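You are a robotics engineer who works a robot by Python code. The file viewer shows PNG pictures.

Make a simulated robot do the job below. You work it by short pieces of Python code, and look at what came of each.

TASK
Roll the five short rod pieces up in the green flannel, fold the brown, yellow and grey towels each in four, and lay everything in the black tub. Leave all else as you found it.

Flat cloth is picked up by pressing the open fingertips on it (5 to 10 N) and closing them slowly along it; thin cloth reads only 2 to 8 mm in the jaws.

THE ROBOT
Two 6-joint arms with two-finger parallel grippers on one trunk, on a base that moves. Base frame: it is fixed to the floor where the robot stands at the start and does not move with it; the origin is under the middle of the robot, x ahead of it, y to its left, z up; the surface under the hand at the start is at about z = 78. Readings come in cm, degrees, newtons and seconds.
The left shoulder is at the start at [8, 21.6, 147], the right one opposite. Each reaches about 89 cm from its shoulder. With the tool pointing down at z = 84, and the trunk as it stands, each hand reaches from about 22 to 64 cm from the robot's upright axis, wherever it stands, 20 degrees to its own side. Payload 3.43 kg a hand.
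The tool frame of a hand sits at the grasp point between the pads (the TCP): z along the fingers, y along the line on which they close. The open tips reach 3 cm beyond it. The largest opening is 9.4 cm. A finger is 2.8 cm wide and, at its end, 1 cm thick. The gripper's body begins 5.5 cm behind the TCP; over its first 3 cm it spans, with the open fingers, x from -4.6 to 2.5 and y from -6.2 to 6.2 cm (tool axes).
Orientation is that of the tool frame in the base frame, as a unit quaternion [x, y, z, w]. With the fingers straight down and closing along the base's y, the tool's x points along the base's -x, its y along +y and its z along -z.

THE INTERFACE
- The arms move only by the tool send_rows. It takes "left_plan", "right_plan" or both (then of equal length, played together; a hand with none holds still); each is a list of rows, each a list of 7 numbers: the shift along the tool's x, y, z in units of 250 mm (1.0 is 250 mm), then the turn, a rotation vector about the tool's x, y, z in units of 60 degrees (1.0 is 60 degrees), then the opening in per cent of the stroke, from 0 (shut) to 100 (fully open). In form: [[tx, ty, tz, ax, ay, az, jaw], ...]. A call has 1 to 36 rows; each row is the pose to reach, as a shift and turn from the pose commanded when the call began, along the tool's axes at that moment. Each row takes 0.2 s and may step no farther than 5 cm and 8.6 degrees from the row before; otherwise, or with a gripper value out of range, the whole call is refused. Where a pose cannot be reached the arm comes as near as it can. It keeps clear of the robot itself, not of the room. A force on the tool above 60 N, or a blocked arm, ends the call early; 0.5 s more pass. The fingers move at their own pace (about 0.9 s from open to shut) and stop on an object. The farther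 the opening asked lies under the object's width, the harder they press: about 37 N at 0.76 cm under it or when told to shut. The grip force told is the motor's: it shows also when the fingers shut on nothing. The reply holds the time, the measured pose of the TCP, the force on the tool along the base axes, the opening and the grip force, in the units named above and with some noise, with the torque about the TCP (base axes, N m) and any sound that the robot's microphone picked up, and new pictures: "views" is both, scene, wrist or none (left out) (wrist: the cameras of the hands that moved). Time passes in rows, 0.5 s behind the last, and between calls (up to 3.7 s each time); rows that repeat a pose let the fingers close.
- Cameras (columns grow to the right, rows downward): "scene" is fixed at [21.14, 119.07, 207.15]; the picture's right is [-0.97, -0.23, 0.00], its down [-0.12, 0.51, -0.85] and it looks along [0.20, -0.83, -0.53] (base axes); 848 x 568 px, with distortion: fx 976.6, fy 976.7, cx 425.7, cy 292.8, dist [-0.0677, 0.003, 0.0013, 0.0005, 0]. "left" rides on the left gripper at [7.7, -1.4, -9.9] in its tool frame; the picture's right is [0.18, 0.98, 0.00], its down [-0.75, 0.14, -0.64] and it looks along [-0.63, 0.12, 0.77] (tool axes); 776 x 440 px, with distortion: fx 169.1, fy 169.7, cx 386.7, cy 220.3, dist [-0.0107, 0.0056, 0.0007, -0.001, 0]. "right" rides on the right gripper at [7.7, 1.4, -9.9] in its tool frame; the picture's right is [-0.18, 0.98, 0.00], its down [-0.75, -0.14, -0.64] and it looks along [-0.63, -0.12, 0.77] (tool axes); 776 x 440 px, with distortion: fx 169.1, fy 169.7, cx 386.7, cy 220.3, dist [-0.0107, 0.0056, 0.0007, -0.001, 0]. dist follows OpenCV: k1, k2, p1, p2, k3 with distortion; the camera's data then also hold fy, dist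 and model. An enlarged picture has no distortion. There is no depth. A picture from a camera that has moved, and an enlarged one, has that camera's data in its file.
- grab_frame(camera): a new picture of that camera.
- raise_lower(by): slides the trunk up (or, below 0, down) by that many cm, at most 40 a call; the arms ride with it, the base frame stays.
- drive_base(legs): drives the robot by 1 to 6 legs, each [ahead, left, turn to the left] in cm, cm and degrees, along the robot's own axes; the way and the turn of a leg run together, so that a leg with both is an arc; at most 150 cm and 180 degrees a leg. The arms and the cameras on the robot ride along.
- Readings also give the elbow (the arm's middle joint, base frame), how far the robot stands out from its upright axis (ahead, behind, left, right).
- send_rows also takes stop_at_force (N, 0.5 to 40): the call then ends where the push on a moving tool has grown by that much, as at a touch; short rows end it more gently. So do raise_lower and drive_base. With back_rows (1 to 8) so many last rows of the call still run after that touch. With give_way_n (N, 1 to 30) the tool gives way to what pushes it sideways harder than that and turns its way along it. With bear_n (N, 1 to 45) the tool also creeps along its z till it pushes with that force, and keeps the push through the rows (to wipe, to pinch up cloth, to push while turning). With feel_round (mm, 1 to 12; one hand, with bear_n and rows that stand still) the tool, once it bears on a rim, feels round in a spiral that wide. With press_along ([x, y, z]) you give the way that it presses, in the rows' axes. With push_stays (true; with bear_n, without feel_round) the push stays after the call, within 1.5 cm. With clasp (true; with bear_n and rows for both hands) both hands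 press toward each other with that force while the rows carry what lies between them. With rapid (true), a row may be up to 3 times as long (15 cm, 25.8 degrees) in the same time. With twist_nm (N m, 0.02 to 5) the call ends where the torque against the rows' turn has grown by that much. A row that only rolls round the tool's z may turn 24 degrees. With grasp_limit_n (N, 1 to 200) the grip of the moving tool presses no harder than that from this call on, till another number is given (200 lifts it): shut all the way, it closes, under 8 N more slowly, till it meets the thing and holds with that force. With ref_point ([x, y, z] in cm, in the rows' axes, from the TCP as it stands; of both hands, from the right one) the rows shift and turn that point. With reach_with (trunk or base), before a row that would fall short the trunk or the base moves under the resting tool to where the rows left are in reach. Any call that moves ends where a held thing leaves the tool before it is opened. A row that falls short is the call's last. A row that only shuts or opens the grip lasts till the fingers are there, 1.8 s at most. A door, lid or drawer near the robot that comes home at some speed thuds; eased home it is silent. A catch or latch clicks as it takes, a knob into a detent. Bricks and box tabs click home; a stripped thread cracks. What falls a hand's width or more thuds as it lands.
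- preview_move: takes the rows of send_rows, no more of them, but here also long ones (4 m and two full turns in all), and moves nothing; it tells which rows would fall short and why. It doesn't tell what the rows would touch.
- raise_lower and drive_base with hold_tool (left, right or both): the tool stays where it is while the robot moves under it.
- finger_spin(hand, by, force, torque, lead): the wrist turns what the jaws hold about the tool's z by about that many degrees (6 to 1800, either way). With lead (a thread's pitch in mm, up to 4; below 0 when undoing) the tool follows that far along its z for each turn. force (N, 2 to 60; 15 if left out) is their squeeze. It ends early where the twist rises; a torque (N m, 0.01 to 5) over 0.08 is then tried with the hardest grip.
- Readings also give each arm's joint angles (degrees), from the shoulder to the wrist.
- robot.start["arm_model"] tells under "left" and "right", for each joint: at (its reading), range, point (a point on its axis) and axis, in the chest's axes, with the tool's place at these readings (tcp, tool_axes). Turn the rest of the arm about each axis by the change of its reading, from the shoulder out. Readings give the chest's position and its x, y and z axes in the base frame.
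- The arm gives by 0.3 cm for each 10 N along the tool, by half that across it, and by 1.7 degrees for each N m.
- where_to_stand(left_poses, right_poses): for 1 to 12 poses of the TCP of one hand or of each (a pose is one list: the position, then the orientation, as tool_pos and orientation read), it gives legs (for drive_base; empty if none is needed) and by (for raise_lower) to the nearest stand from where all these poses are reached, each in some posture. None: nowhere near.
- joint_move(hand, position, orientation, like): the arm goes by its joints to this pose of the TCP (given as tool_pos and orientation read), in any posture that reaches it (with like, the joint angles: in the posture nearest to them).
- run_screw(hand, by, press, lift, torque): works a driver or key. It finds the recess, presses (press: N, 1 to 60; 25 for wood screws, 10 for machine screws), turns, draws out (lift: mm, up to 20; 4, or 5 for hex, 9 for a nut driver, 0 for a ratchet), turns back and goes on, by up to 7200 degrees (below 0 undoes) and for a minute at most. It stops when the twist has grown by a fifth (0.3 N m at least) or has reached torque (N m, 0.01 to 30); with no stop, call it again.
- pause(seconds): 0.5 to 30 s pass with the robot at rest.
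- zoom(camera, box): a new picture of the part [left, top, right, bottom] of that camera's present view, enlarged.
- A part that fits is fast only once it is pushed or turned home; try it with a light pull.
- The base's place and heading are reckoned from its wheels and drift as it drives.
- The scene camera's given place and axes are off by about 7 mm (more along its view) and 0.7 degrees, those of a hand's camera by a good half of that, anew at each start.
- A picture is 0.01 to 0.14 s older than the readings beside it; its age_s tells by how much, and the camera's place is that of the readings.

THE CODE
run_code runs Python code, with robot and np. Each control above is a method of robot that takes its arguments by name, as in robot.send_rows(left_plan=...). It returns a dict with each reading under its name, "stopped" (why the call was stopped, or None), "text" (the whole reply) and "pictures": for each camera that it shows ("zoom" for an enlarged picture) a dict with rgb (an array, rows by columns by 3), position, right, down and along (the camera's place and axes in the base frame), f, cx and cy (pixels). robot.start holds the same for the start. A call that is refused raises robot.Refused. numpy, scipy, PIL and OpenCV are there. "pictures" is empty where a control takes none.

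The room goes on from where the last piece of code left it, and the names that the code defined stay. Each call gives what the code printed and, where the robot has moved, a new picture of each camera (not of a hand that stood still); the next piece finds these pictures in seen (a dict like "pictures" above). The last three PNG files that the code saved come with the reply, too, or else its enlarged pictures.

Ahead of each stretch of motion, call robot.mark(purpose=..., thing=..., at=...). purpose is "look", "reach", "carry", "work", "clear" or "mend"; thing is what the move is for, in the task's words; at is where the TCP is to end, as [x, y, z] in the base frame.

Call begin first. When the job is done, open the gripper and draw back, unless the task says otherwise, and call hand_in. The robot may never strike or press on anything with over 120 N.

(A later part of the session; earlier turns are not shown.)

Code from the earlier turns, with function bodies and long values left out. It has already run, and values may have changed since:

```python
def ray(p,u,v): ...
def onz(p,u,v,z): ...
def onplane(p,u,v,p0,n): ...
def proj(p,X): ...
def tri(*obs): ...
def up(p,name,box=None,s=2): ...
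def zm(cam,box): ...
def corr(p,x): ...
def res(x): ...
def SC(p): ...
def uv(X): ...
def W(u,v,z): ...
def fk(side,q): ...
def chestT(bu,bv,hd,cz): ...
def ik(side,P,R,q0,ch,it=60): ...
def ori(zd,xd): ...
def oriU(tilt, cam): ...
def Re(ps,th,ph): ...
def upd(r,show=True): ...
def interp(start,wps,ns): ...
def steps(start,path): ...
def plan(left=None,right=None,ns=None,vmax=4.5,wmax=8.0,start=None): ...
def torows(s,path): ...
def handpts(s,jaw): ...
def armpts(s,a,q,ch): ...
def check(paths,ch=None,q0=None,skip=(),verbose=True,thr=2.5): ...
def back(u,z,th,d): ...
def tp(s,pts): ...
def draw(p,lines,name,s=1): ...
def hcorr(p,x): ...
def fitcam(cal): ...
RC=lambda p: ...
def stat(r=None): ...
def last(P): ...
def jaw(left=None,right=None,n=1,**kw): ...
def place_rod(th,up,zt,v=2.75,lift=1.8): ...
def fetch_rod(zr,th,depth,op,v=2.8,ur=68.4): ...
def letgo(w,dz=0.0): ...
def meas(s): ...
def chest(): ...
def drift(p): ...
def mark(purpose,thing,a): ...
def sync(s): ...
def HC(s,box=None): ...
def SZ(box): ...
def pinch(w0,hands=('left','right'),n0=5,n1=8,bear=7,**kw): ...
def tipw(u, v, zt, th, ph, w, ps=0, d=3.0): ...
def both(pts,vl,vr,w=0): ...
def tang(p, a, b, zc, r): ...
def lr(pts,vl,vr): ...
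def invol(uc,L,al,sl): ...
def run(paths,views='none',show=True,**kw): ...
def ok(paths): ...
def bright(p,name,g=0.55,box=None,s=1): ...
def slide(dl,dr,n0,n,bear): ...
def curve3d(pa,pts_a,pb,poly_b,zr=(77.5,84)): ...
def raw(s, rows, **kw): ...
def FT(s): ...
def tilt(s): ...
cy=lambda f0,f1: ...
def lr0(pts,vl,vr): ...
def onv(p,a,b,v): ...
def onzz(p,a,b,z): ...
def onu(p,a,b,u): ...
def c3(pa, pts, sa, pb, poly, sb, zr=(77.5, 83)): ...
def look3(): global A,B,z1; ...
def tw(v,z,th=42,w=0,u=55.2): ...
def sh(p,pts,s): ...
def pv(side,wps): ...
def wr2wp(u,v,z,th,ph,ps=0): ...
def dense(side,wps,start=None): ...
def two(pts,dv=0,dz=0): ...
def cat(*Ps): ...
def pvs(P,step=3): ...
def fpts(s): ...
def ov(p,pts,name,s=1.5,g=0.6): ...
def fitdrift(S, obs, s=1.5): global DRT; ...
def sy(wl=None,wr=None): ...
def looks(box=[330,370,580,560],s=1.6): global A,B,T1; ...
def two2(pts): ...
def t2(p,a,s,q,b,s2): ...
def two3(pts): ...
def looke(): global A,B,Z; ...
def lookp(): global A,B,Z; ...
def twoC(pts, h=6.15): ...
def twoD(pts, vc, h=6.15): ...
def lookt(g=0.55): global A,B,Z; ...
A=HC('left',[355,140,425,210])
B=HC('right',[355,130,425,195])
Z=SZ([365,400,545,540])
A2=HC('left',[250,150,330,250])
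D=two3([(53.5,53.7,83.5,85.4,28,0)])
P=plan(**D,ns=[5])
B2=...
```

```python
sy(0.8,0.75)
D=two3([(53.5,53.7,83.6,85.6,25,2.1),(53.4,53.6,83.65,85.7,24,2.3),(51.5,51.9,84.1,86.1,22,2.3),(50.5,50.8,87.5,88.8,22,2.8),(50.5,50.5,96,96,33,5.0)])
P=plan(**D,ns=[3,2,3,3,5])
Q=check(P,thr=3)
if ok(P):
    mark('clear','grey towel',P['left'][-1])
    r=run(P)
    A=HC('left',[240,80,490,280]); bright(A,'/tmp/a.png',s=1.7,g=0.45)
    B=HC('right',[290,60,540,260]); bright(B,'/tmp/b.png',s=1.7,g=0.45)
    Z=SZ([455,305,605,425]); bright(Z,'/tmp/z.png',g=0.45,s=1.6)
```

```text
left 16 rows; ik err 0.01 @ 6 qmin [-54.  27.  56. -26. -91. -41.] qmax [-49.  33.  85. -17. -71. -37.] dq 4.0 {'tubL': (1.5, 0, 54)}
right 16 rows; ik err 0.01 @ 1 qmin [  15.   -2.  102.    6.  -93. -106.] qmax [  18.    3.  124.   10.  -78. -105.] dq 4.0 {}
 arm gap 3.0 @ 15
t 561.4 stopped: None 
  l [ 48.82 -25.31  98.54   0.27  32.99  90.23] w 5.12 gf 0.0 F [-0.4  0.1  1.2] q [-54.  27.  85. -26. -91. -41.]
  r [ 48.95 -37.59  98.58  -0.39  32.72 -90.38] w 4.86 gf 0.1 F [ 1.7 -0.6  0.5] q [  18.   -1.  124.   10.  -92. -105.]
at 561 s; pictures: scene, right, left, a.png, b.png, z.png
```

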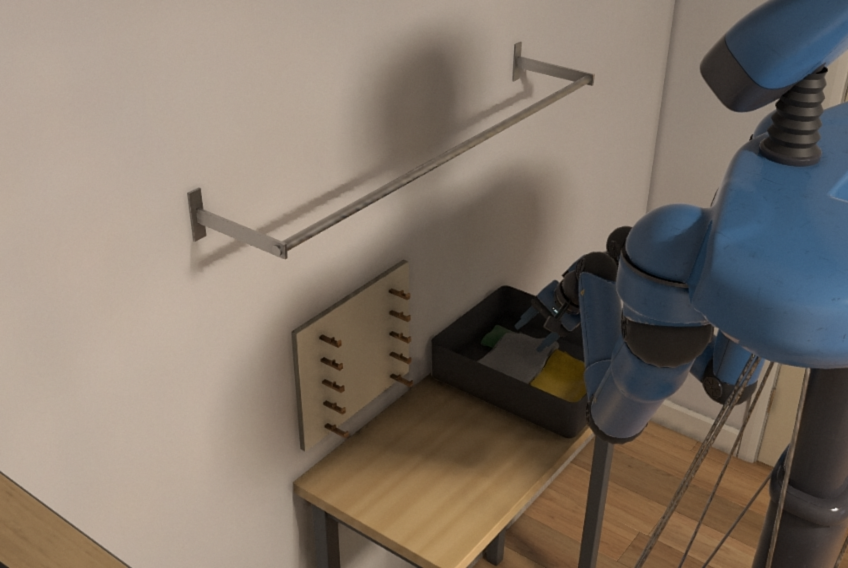

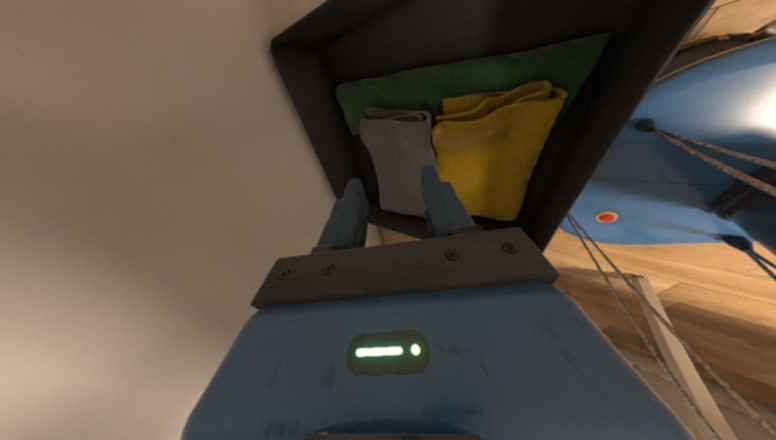

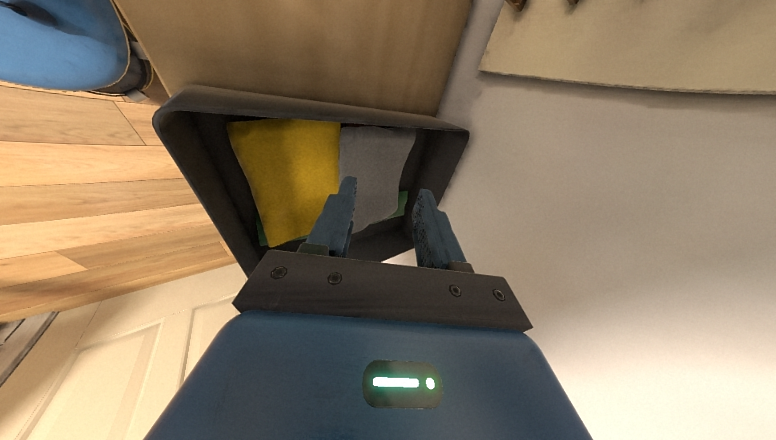

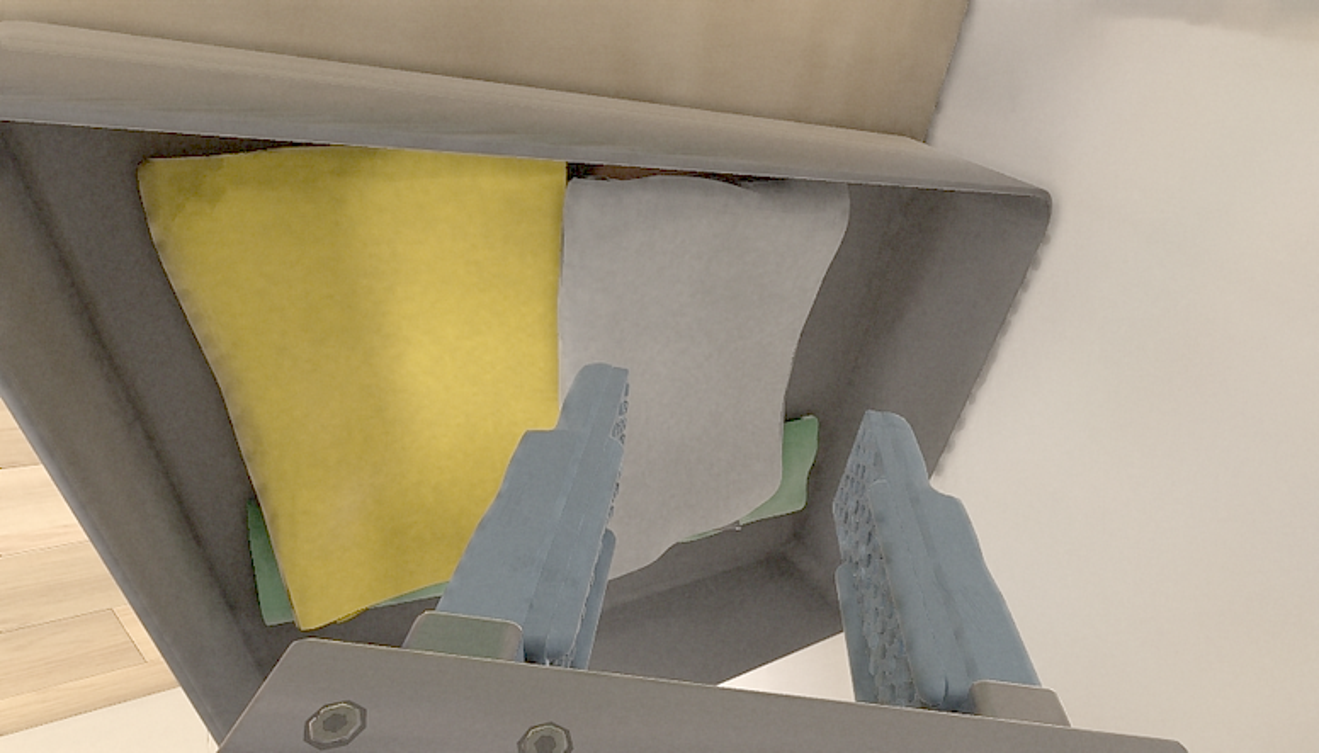

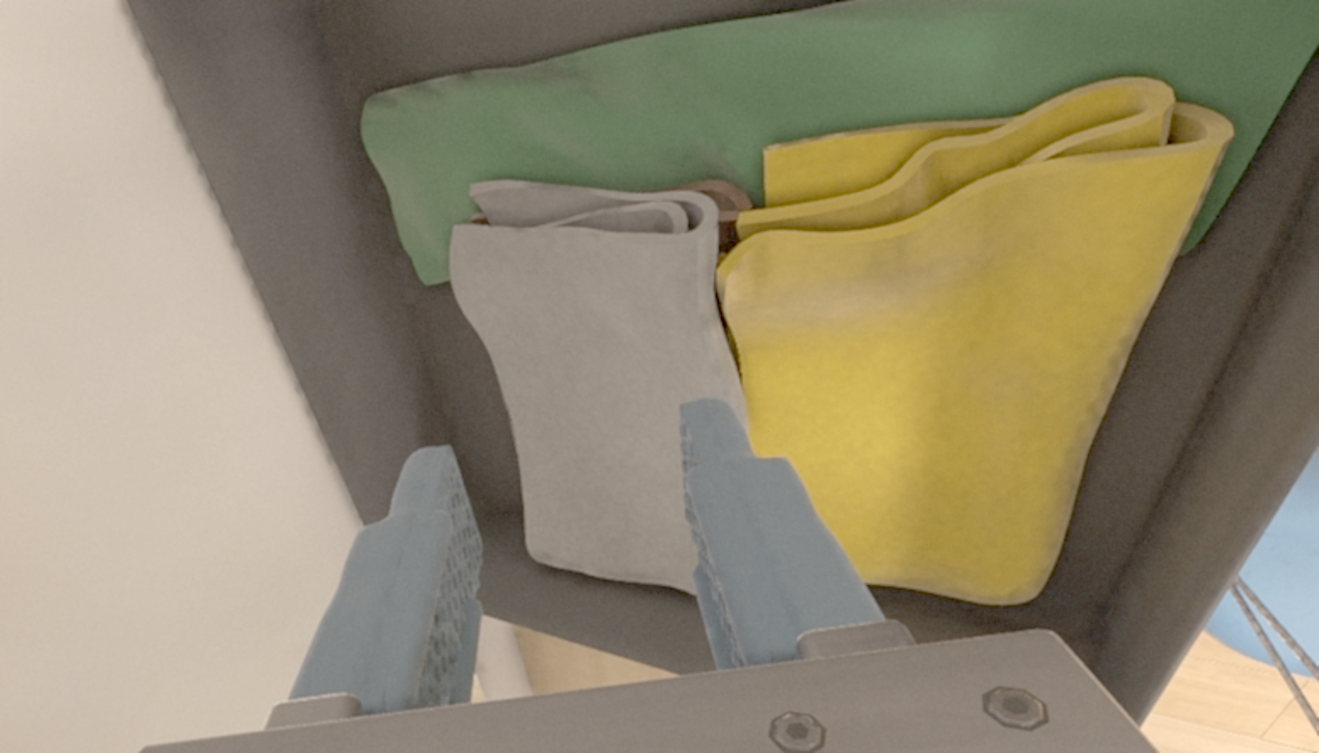

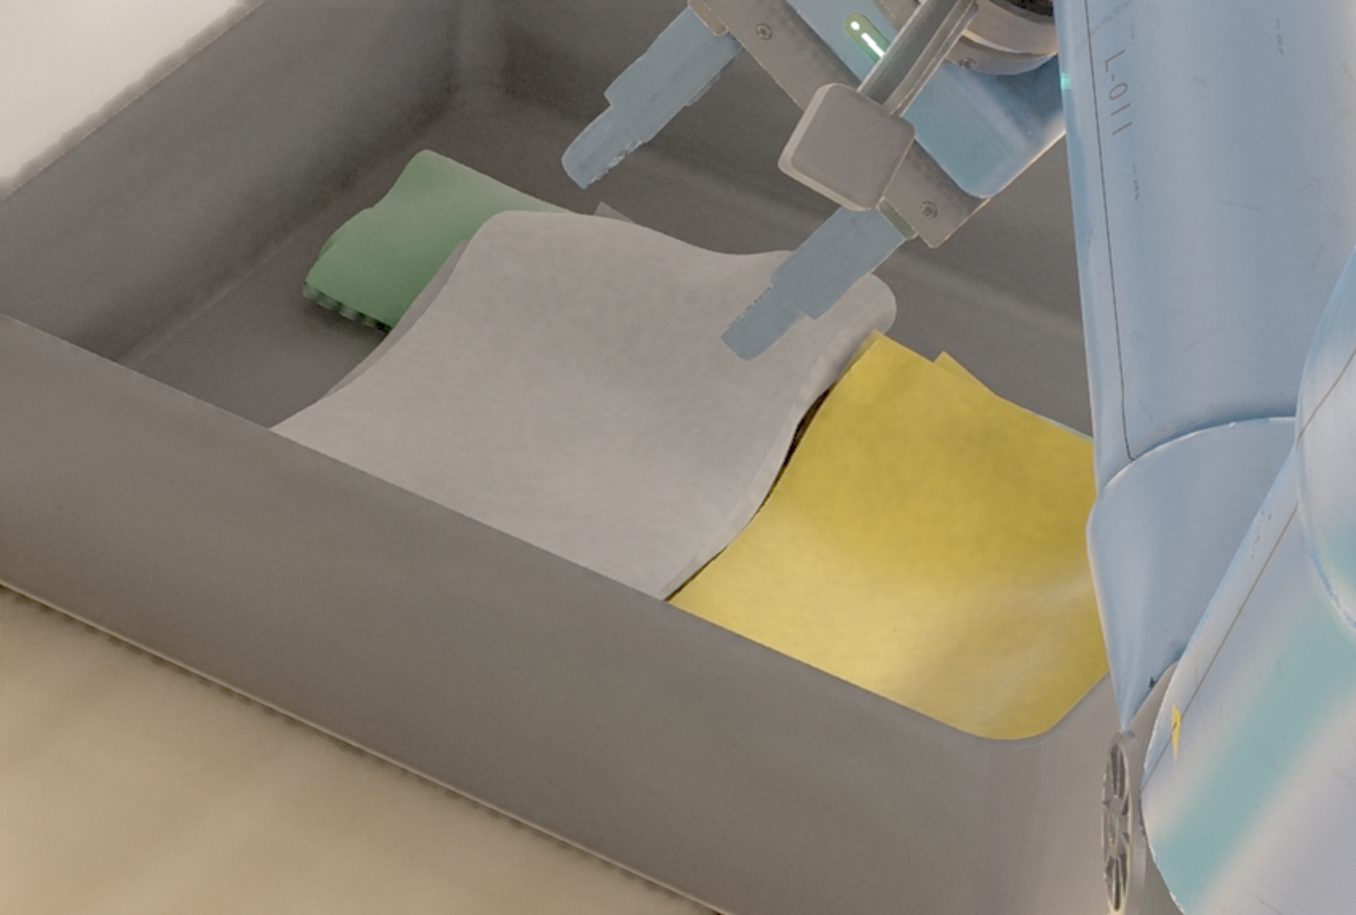

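```python
print('grey fold hem side',t2(Z,(885,285),1.6,B,(700,228),1.7))
print('grey top corner',t2(Z,(497,213),1.6,B,(453,226),1.7))
print('grey bottom corner',t2(Z,(601,203),1.6,B,(471,185),1.7))
print('grey far left',t2(A,(849,195),1.7,B,(535,558),1.7))
print('yellow top corner',t2(Z,(876,333),1.6,B,(752,238),1.7),'bottom',t2(Z,(943,353),1.6,B,(766,149),1.7))
B2=HC('right',[400,85,490,165]); bright(B2,'/tmp/b.png',s=1.5,g=0.45)
B3=HC('right',[300,0,660,200]); bright(B3,'/tmp/b3.png',s=1.7,g=0.45)
Z2=SZ([470,312,530,362]); bright(Z2,'/tmp/z.png',g=0.45,s=1.3)
```

```text
grey fold hem side (array([ 52.01, -40.07,  85.54]), [0.09, 0.09])
grey top corner (array([ 65.08, -40.26,  82.24]), [0.25, 0.25])
grey bottom corner (array([ 62.58, -41.77,  83.07]), [0.03, 0.03])
grey far left (array([ 63.72, -23.09,  83.52]), [0.01, 0.01])
yellow top corner (array([ 51.27, -39.29,  84.33]), [0.54, 0.54]) bottom (array([ 50.79, -41.55,  82.92]), [0.0, 0.0])
at 561 s; pictures: b.png, b3.png, z.png
```

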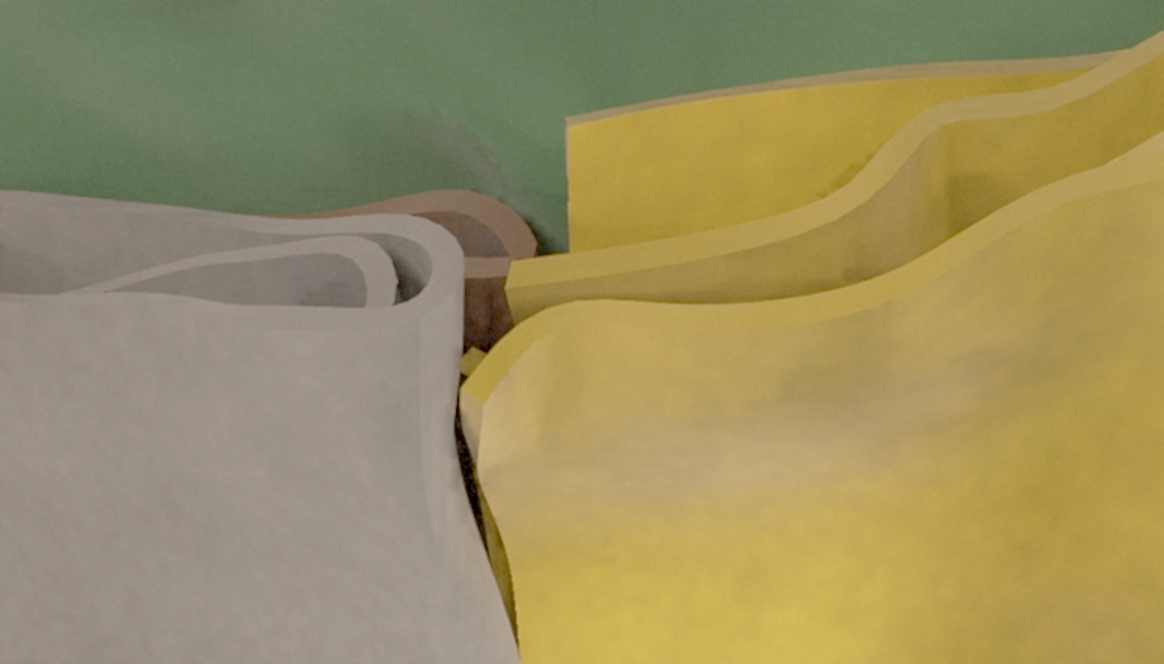

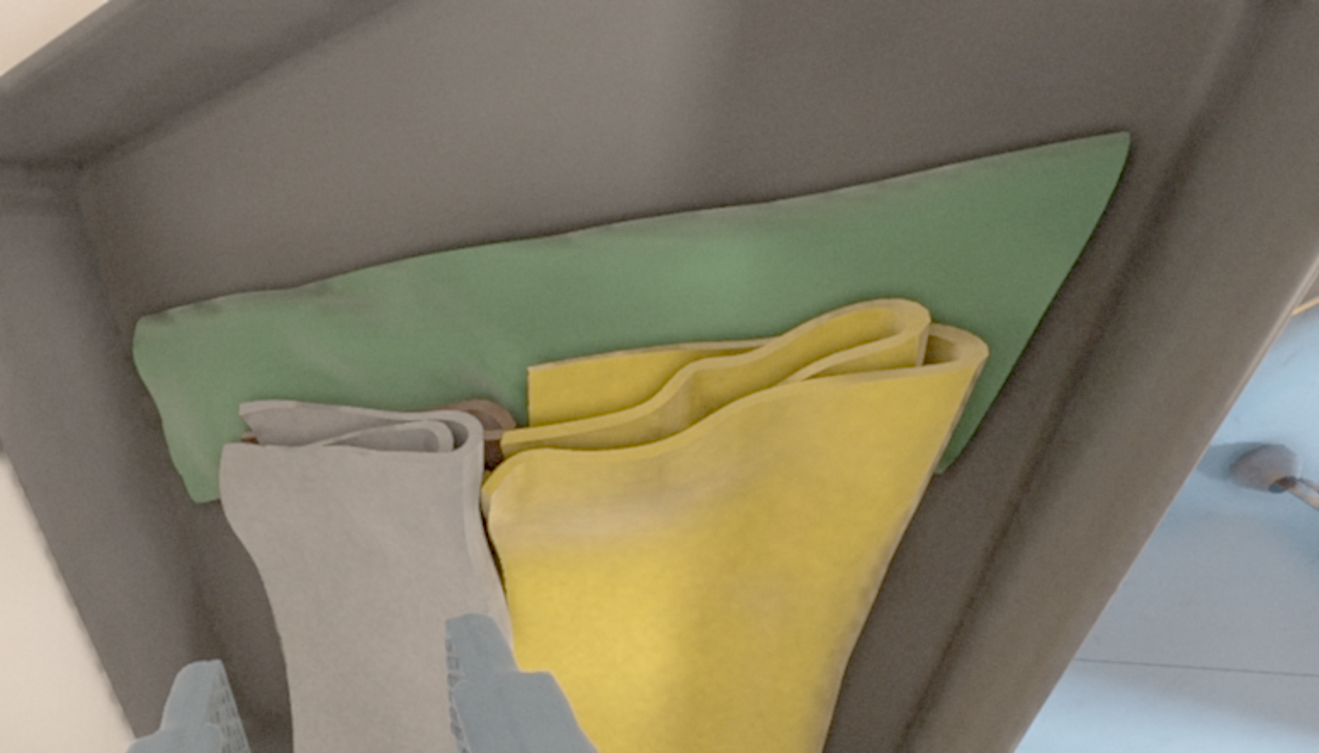

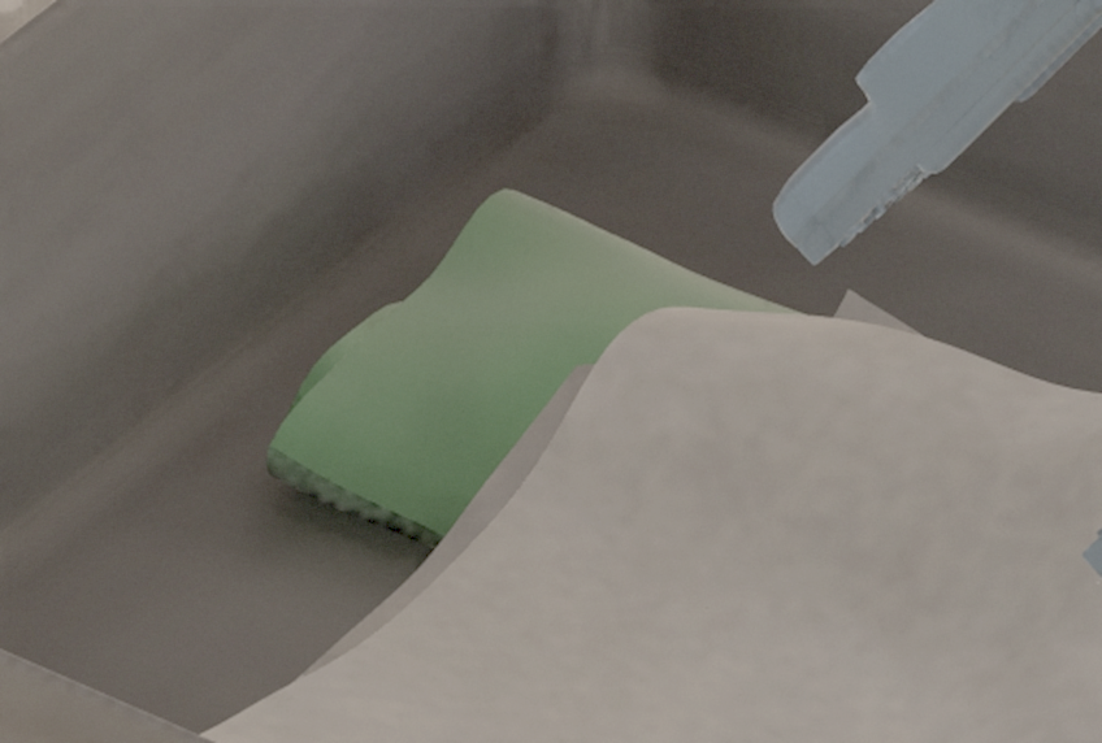

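```python
sy(5,5)
L=[tipw(47,-11,99,35,90,7.5),tipw(42,8,101,38,90,9.4)]
R=[tipw(48,-30,99,35,-90,7.5),tipw(42,-19,101,38,-90,9.4)]
P=plan(left=L,right=R,ns=[5,6]); check(P,thr=3)
if ok(P):
    mark('clear','black tub',P['left'][-1])
    r=run(P)
    Z=SZ([420,275,650,450]); bright(Z,'/tmp/z.png',g=0.5,s=1.7)
    B=HC('right',[220,0,620,240]); bright(B,'/tmp/b.png',s=1.7,g=0.5)
```

```text
left 11 rows; ik err 0.0 @ 7 qmin [-54. -15.  88. -26. -99. -74.] qmax [-21.  25. 145. -13. -92. -42.] dq 8.0 {}
right 11 rows; ik err 0.01 @ 0 qmin [ -24.  -14.  125.  -14.  -94. -105.] qmax [ 17.  -2. 144.   9. -92. -72.] dq 6.0 {}
 arm gap 3.4 @ 0
t 564.1 stopped: None 
  l [ 40.18   7.99 103.24  -0.24  37.68  89.87] w 9.41 gf 0.1 F [-1.5 -0.2  0.9] q [-21. -15. 145. -12. -94. -74.]
  r [ 40.22 -18.98 103.49   0.27  37.76 -89.61] w 9.36 gf 0.0 F [ 1.4 -1.4  0.9] q [-24. -14. 144. -14. -95. -72.]
at 564 s; pictures: scene, right, left, z.png, b.png
```

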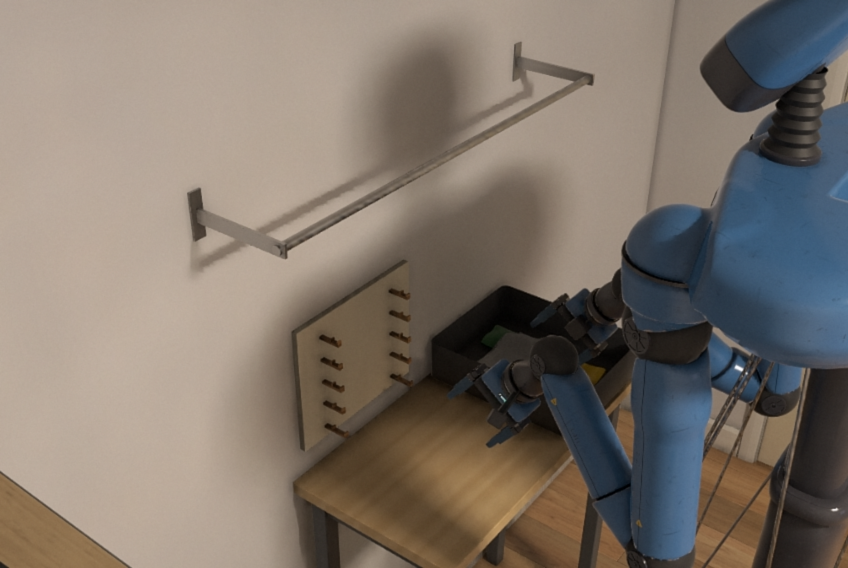

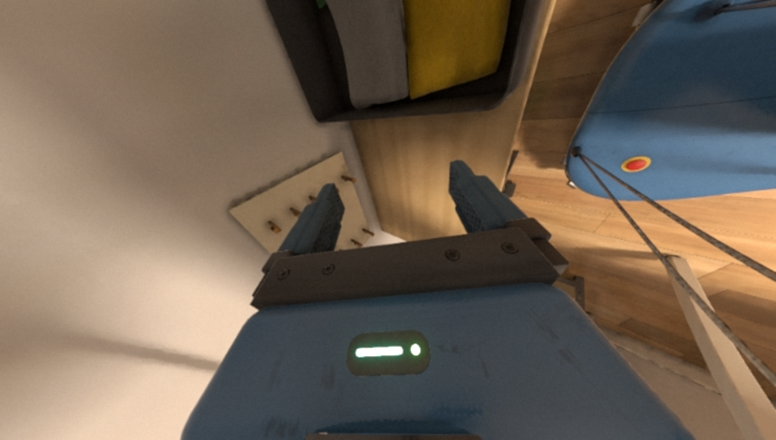

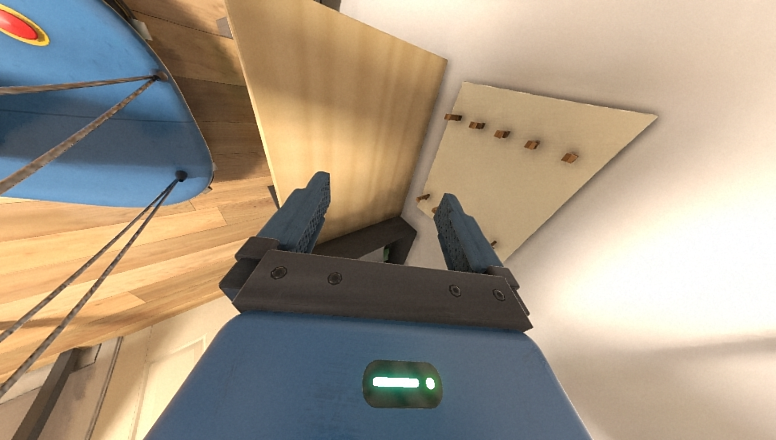

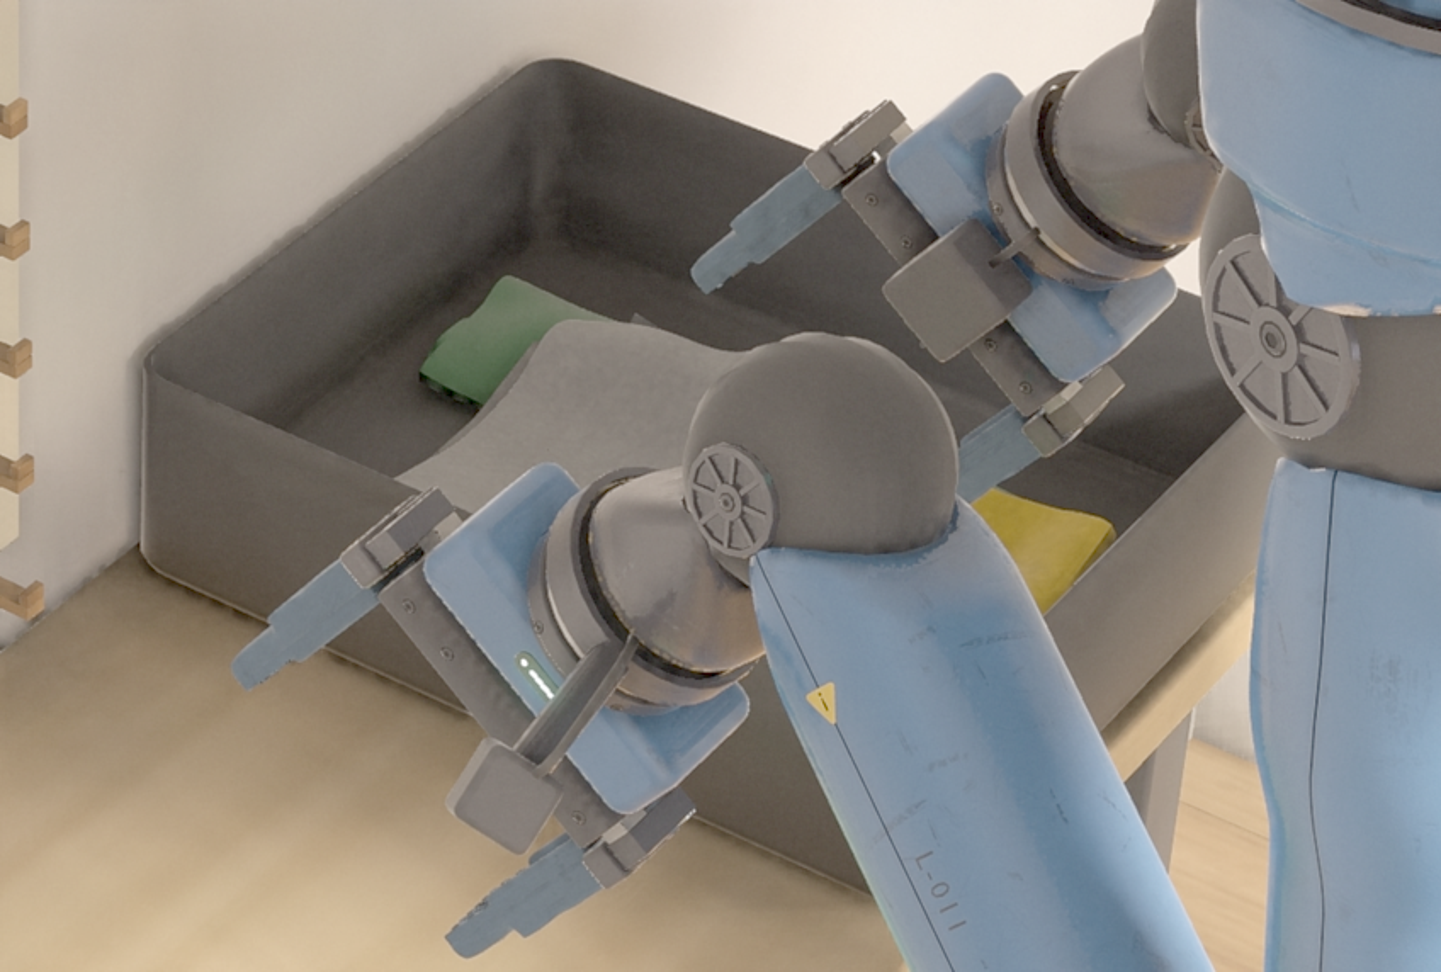

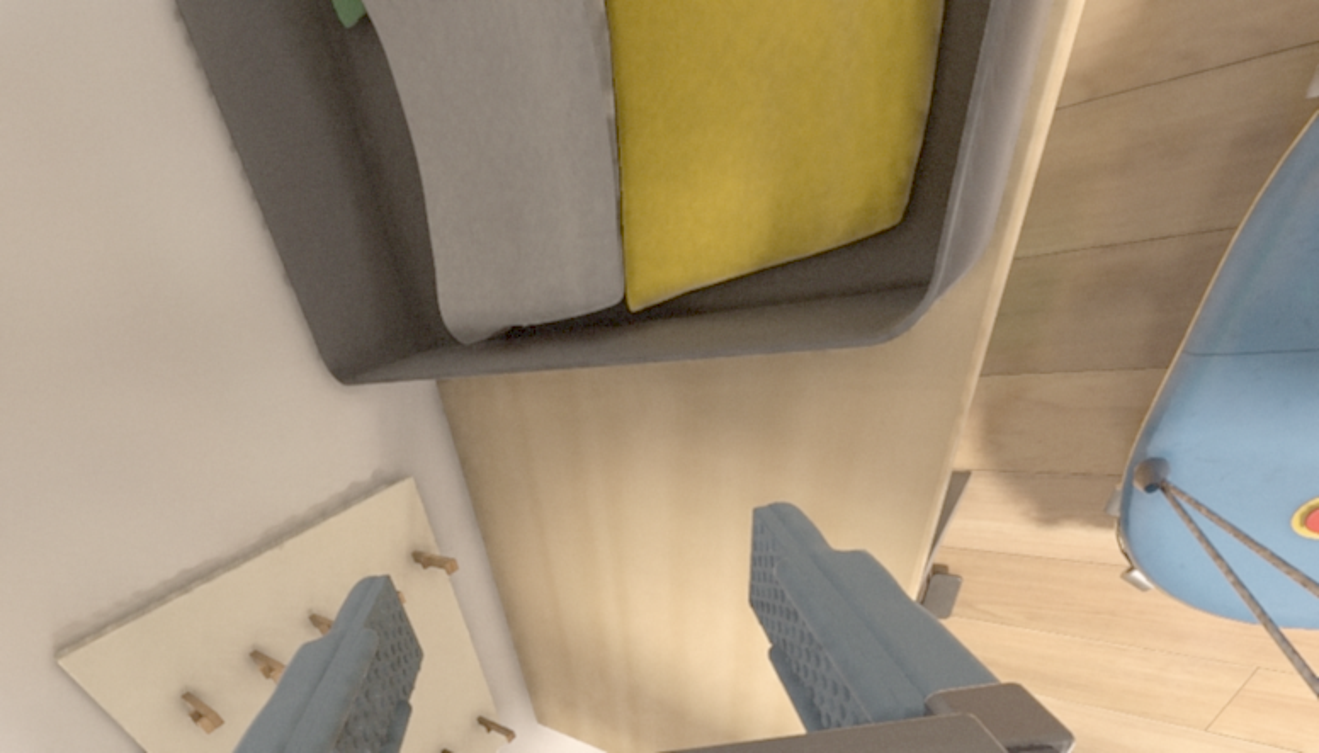

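Request:
hand_in()

```text
Handed in.
```

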